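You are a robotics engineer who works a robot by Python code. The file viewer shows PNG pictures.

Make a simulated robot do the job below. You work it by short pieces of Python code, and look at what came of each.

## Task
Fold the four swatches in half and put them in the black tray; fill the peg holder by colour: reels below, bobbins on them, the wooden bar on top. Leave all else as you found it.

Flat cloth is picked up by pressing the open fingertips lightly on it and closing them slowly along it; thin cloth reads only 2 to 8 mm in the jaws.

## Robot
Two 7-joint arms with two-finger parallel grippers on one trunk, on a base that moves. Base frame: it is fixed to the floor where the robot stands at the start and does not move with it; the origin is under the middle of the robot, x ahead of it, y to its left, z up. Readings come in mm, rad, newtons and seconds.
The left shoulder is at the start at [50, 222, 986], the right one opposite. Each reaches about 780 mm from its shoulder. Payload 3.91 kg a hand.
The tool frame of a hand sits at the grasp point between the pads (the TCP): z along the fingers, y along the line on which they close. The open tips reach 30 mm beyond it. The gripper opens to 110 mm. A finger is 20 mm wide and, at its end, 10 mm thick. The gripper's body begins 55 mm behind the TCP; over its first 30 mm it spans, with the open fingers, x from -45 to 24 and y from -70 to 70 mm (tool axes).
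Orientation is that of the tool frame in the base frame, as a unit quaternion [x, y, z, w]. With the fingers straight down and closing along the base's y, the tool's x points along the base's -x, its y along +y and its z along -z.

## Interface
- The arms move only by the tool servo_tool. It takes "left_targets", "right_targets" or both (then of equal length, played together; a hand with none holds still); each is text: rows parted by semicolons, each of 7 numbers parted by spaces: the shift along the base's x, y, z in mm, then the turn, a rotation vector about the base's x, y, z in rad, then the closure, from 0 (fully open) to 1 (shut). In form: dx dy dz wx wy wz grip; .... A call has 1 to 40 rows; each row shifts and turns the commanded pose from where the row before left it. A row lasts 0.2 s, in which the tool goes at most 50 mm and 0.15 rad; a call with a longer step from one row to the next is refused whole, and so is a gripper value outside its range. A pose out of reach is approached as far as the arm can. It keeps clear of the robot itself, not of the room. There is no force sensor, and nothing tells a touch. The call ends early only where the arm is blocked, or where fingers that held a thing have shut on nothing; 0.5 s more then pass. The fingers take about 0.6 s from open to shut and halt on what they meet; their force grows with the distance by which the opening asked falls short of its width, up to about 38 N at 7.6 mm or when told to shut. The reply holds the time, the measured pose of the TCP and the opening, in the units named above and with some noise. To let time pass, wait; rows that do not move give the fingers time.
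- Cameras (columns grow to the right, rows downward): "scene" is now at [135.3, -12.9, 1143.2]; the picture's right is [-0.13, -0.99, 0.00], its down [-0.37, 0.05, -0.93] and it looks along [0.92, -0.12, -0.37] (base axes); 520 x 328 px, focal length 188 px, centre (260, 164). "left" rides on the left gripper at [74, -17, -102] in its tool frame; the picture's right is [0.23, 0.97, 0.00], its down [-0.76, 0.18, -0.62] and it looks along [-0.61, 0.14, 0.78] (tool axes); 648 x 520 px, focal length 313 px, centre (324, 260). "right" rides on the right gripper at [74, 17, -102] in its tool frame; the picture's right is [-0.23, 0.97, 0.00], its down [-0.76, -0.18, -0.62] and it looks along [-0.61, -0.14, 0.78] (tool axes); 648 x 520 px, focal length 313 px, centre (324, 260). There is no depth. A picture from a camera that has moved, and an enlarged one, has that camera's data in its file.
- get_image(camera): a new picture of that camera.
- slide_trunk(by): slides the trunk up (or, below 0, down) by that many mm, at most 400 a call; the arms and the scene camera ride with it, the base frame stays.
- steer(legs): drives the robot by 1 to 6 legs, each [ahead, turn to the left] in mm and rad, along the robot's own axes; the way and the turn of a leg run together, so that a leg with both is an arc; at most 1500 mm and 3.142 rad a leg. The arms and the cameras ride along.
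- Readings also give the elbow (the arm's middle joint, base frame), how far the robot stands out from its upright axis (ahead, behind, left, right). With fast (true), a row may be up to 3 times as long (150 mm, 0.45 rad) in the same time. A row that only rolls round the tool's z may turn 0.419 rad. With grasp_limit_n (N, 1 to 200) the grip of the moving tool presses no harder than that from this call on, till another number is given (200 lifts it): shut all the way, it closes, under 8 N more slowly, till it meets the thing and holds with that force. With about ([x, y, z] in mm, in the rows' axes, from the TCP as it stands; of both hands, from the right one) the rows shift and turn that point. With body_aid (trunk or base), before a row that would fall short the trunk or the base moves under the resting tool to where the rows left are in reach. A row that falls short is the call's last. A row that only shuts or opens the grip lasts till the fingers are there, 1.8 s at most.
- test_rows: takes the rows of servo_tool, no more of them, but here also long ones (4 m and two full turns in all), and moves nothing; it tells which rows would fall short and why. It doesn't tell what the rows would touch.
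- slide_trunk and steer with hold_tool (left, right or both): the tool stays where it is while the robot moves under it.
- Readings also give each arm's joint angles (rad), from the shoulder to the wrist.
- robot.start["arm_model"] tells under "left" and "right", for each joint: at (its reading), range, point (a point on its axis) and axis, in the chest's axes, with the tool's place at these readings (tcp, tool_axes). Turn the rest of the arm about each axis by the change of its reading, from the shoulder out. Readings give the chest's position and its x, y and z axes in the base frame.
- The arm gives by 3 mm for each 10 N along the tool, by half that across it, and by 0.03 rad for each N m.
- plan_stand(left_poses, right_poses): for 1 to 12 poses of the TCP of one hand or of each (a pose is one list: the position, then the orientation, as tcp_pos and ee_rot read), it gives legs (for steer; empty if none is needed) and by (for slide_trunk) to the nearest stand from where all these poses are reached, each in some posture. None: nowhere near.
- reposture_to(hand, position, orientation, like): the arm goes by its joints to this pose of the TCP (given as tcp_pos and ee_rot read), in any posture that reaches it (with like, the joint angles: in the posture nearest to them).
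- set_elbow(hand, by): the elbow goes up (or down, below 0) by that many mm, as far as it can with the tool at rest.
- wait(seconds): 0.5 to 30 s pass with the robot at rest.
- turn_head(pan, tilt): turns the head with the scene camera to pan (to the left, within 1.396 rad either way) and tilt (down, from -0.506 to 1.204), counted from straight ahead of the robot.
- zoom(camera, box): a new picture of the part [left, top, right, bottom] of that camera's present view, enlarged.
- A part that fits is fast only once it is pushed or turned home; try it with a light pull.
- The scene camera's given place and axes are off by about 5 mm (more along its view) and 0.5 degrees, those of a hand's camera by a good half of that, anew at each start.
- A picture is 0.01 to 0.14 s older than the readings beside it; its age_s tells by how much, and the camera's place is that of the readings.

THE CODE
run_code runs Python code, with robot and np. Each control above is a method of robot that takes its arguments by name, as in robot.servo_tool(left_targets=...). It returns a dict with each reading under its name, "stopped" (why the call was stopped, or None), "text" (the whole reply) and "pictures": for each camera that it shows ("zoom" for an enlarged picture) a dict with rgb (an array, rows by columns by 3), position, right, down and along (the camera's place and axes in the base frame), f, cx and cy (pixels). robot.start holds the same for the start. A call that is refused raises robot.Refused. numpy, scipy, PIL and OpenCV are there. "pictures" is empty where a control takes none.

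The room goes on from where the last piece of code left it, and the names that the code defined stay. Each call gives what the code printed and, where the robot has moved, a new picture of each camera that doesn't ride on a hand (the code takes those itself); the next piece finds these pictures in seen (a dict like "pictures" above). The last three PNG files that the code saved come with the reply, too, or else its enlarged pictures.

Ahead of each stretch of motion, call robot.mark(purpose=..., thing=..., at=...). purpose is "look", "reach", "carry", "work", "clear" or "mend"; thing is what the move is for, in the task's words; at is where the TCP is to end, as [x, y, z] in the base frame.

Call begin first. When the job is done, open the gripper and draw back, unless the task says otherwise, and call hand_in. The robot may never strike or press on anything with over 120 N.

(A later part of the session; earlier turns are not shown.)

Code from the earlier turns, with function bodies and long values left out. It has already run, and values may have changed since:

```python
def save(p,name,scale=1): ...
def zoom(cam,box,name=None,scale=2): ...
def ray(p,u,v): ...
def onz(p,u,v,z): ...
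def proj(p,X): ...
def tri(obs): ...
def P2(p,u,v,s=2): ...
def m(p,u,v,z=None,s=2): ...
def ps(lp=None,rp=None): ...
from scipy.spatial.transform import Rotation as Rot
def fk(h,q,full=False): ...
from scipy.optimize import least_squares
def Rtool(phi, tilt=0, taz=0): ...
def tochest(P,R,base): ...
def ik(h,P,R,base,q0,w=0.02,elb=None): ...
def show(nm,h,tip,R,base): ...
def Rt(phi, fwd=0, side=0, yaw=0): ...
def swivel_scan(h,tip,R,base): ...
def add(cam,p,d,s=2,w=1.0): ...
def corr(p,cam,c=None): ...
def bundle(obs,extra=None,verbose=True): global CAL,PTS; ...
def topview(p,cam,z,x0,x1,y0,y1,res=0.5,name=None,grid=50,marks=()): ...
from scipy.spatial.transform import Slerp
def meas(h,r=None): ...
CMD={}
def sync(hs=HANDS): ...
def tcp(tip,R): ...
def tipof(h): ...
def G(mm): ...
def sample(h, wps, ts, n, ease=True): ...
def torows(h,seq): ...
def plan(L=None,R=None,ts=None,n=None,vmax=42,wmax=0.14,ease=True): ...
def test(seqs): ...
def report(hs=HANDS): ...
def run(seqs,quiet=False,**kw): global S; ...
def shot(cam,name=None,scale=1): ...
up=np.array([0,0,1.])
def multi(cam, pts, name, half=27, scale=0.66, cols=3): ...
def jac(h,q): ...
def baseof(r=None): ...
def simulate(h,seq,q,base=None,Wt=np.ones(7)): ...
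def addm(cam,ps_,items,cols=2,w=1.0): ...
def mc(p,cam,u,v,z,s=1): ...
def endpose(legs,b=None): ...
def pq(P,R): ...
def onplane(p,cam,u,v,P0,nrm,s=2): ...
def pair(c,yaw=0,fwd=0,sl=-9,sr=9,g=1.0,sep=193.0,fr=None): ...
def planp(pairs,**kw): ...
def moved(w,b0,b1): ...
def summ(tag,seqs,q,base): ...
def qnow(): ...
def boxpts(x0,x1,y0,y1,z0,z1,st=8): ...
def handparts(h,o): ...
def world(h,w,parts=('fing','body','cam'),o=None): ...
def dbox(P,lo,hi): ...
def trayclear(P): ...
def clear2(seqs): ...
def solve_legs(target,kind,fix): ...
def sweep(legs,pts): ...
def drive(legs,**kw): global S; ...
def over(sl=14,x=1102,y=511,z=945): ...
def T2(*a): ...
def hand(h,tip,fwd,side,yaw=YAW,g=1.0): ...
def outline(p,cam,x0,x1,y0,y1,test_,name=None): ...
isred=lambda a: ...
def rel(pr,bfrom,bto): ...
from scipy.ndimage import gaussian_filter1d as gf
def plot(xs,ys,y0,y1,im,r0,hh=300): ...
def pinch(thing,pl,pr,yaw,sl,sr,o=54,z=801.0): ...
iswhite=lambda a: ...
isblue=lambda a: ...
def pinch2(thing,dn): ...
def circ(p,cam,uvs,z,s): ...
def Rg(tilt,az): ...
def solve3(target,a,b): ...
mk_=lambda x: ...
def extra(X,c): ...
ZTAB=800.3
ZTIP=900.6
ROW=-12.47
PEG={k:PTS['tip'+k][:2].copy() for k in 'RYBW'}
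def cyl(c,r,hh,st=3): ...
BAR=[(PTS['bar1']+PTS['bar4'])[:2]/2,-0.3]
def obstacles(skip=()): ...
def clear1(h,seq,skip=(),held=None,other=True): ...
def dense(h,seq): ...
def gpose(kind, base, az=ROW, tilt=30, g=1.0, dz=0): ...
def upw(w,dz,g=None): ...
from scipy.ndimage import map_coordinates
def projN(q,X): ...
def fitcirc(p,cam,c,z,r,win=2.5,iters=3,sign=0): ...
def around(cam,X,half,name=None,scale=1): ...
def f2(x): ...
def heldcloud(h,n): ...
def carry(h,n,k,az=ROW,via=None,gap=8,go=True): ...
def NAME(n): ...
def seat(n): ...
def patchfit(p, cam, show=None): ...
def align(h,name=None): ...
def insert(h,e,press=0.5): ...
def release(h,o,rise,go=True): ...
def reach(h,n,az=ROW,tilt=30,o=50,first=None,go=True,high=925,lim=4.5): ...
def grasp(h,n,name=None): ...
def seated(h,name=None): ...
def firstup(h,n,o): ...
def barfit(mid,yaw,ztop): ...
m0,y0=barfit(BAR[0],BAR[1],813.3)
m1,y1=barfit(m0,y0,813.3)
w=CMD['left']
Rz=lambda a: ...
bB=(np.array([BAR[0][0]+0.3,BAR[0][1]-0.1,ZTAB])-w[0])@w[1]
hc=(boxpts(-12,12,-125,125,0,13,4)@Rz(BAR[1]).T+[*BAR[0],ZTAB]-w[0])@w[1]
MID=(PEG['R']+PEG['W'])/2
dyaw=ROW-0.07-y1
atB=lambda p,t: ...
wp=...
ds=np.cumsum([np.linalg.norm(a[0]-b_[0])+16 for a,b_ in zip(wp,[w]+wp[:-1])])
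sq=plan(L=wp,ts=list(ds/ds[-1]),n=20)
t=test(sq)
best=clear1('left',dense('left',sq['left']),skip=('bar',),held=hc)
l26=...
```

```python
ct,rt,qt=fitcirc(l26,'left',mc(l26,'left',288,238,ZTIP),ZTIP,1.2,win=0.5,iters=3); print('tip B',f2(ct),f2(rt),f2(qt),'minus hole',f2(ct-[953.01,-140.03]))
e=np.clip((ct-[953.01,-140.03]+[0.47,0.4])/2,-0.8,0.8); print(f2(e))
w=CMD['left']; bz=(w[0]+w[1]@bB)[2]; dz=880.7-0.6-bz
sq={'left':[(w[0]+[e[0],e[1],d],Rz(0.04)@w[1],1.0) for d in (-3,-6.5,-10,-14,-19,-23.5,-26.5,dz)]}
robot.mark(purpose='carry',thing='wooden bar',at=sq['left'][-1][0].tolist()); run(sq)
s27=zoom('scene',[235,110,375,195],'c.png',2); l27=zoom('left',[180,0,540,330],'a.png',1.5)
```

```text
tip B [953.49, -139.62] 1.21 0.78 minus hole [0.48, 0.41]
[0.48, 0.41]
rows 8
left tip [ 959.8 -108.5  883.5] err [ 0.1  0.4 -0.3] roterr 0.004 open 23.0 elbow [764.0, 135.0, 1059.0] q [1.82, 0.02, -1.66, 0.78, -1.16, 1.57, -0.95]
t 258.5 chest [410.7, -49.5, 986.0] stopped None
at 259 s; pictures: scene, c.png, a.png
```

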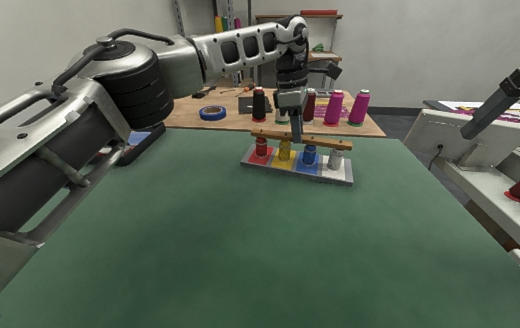

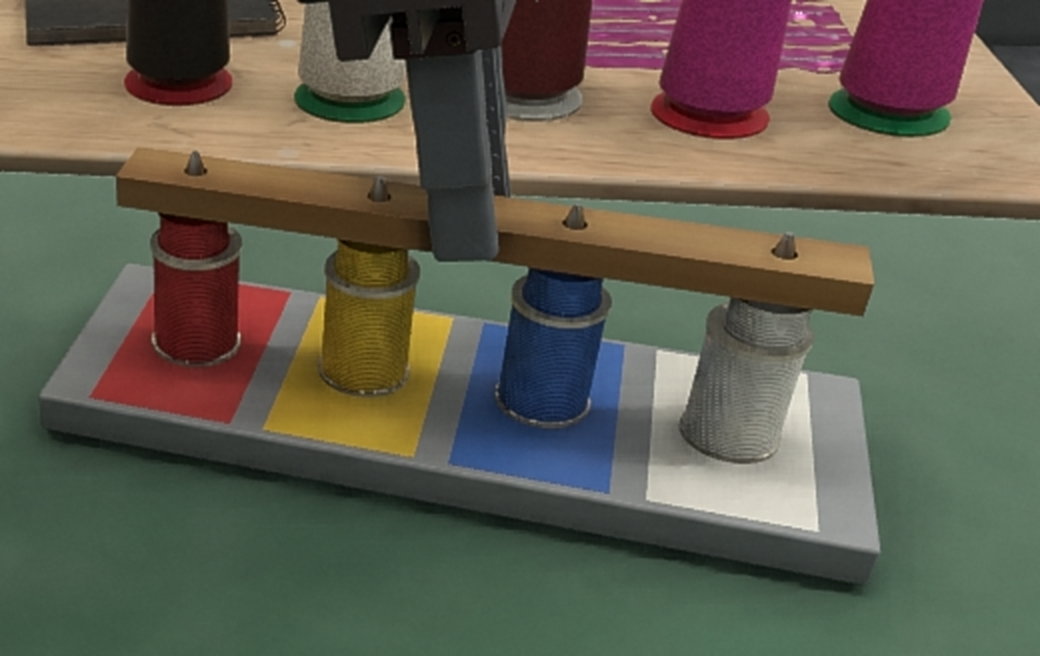

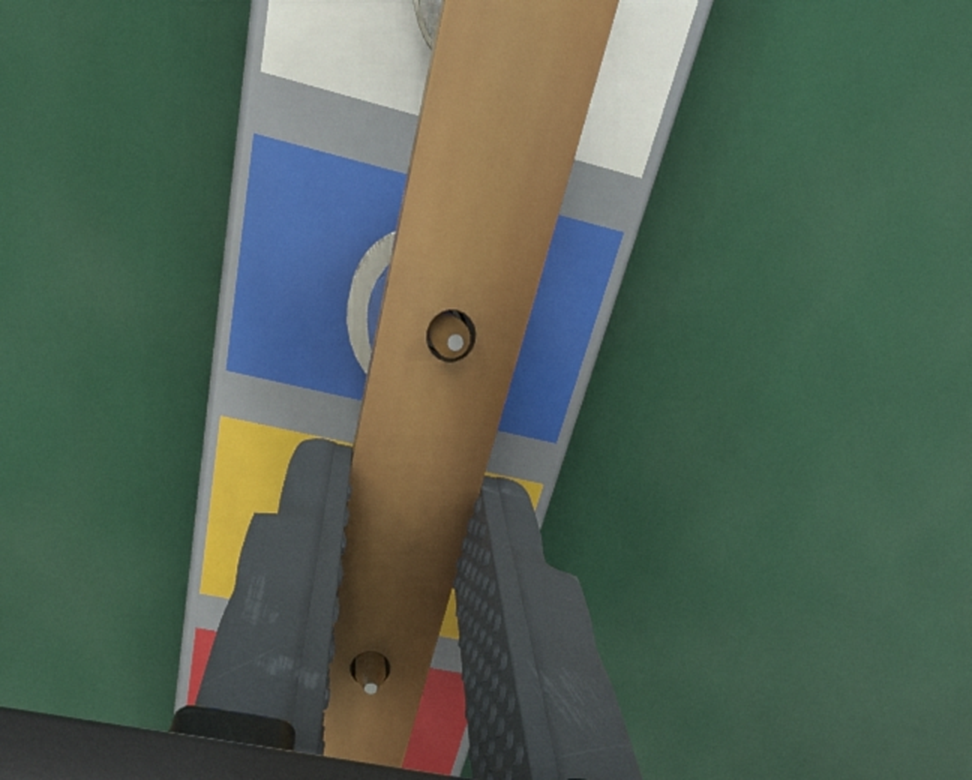

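```python
w=CMD['left']; fin=hand('left',(830,220,1000),14,8,-3,0.0)
robot.mark(purpose='clear',thing='wooden bar',at=fin[0].tolist())
run({'left':[upw(w,0,G(42))]},quiet=True)
wp=[(w[0]+[0,4,30],w[1],G(46)),(w[0]+[-18,45,66],w[1],G(62)),fin]
sq=plan(L=wp,ts=[0.15,0.34,1],n=15); t=test(sq); print(t); summ('out',sq,qnow(),baseof()); clear1('left',dense('left',sq['left']),skip=('bar',))
if 'every' in t: run(sq)
s28=zoom('scene',[235,110,375,195],'a.png',2); s29=zoom('scene',[10,100,180,185],'b.png',2); l29=zoom('left',[0,60,330,330],'c.png',1.5)
```

```text
every row is in reach
   out left n 15 err 0 q2min 0.00 q3min -1.69 q4 0.72..1.89 q6 1.59..1.90 elb ymax 405 zmin 1062 end [ 618.7  405.9 1097.5]
    left lowest 886.0 {'bobY': 19.1, 'bobB': 19.7, 'reelY': 25.1, 'pegY': 25.7, 'pegB': 27.9, 'reelB': 28.0}
rows 15
left tip [829.6 220.5 999.3] err [-0.4  0.5 -0.7] roterr 0.004 open 109.8 elbow [619.0, 407.0, 1097.0] q [2.31, 1.04, -1.69, 1.9, -1.33, 1.9, -0.7]
t 262.6 chest [410.7, -49.5, 986.4] stopped None
at 263 s; pictures: scene, a.png, b.png, c.png
```

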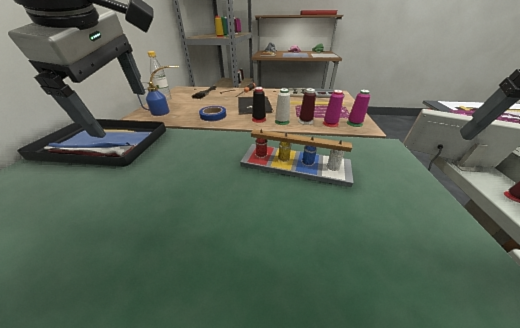

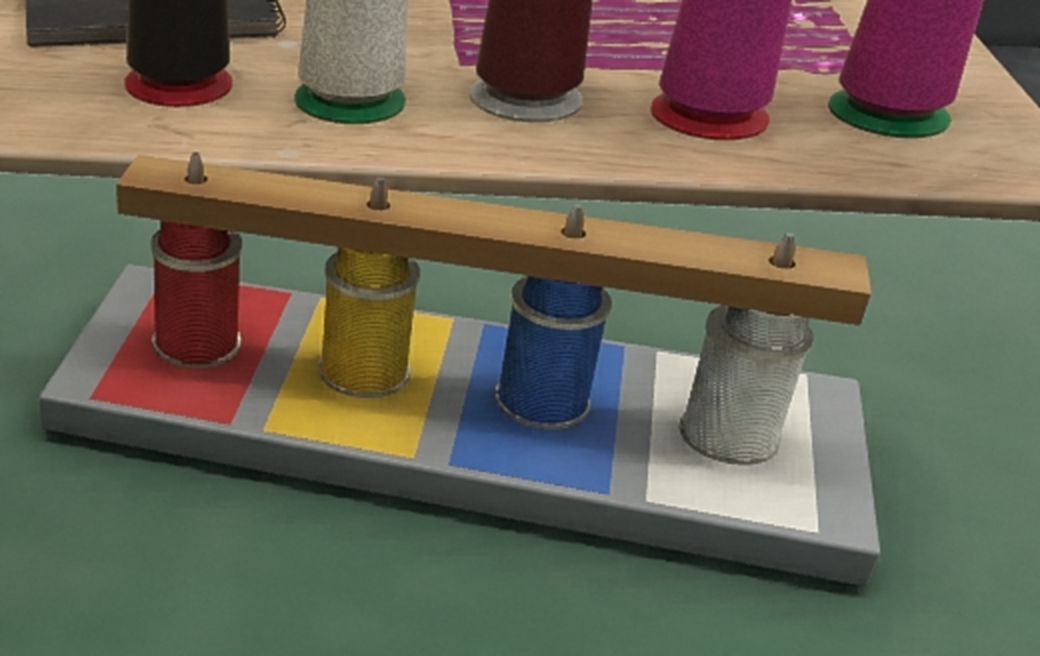

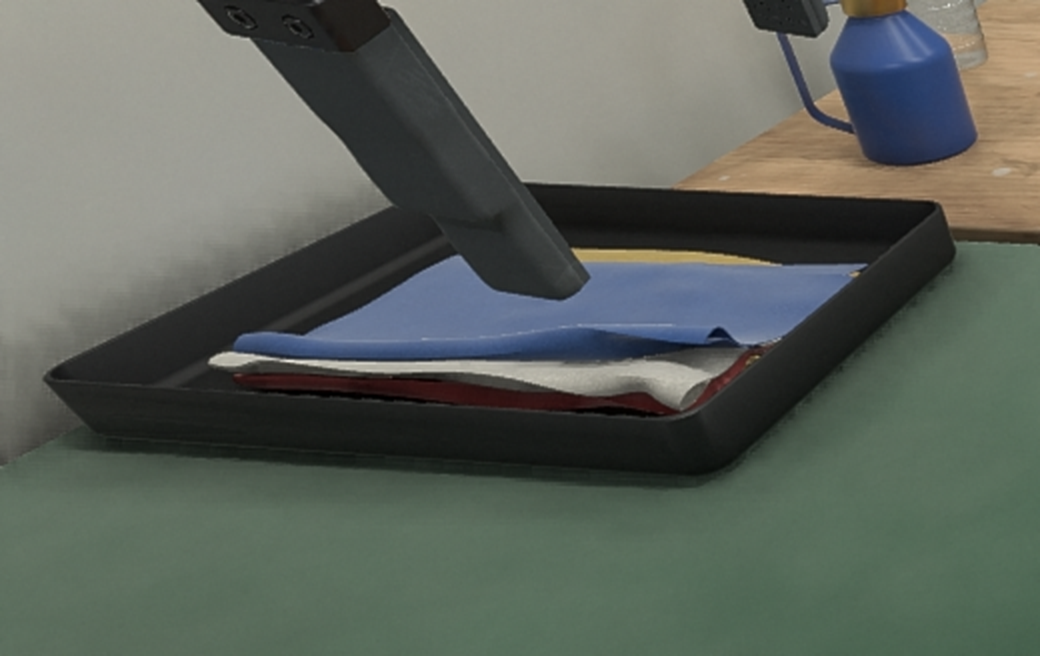

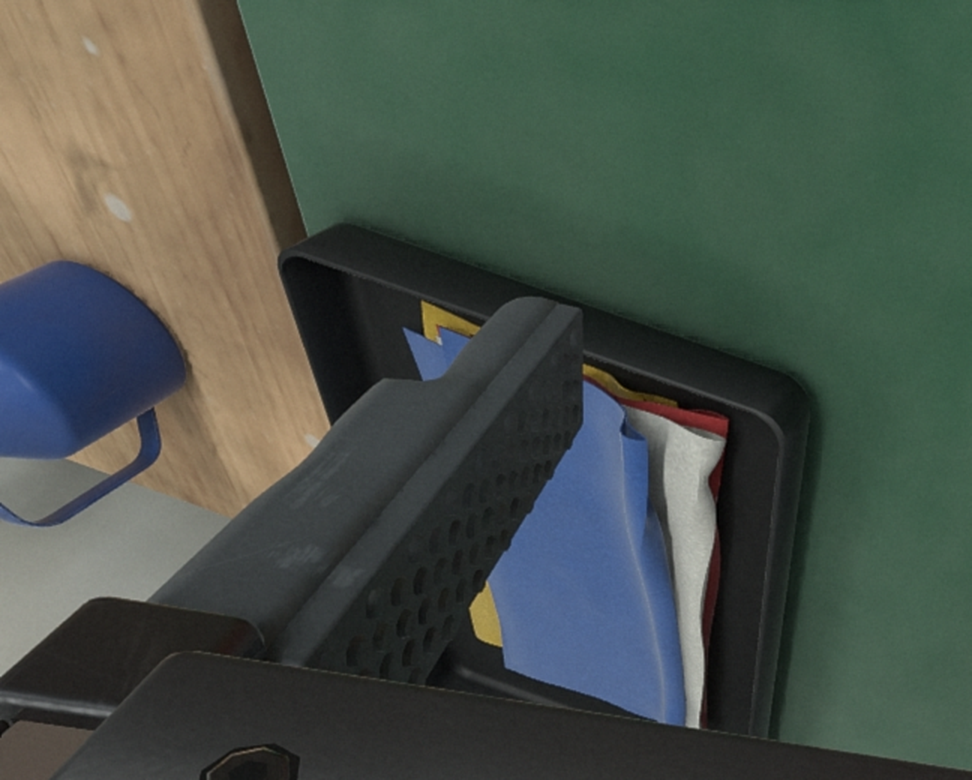

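Request:
hand_in()

```text
Handed in.
```

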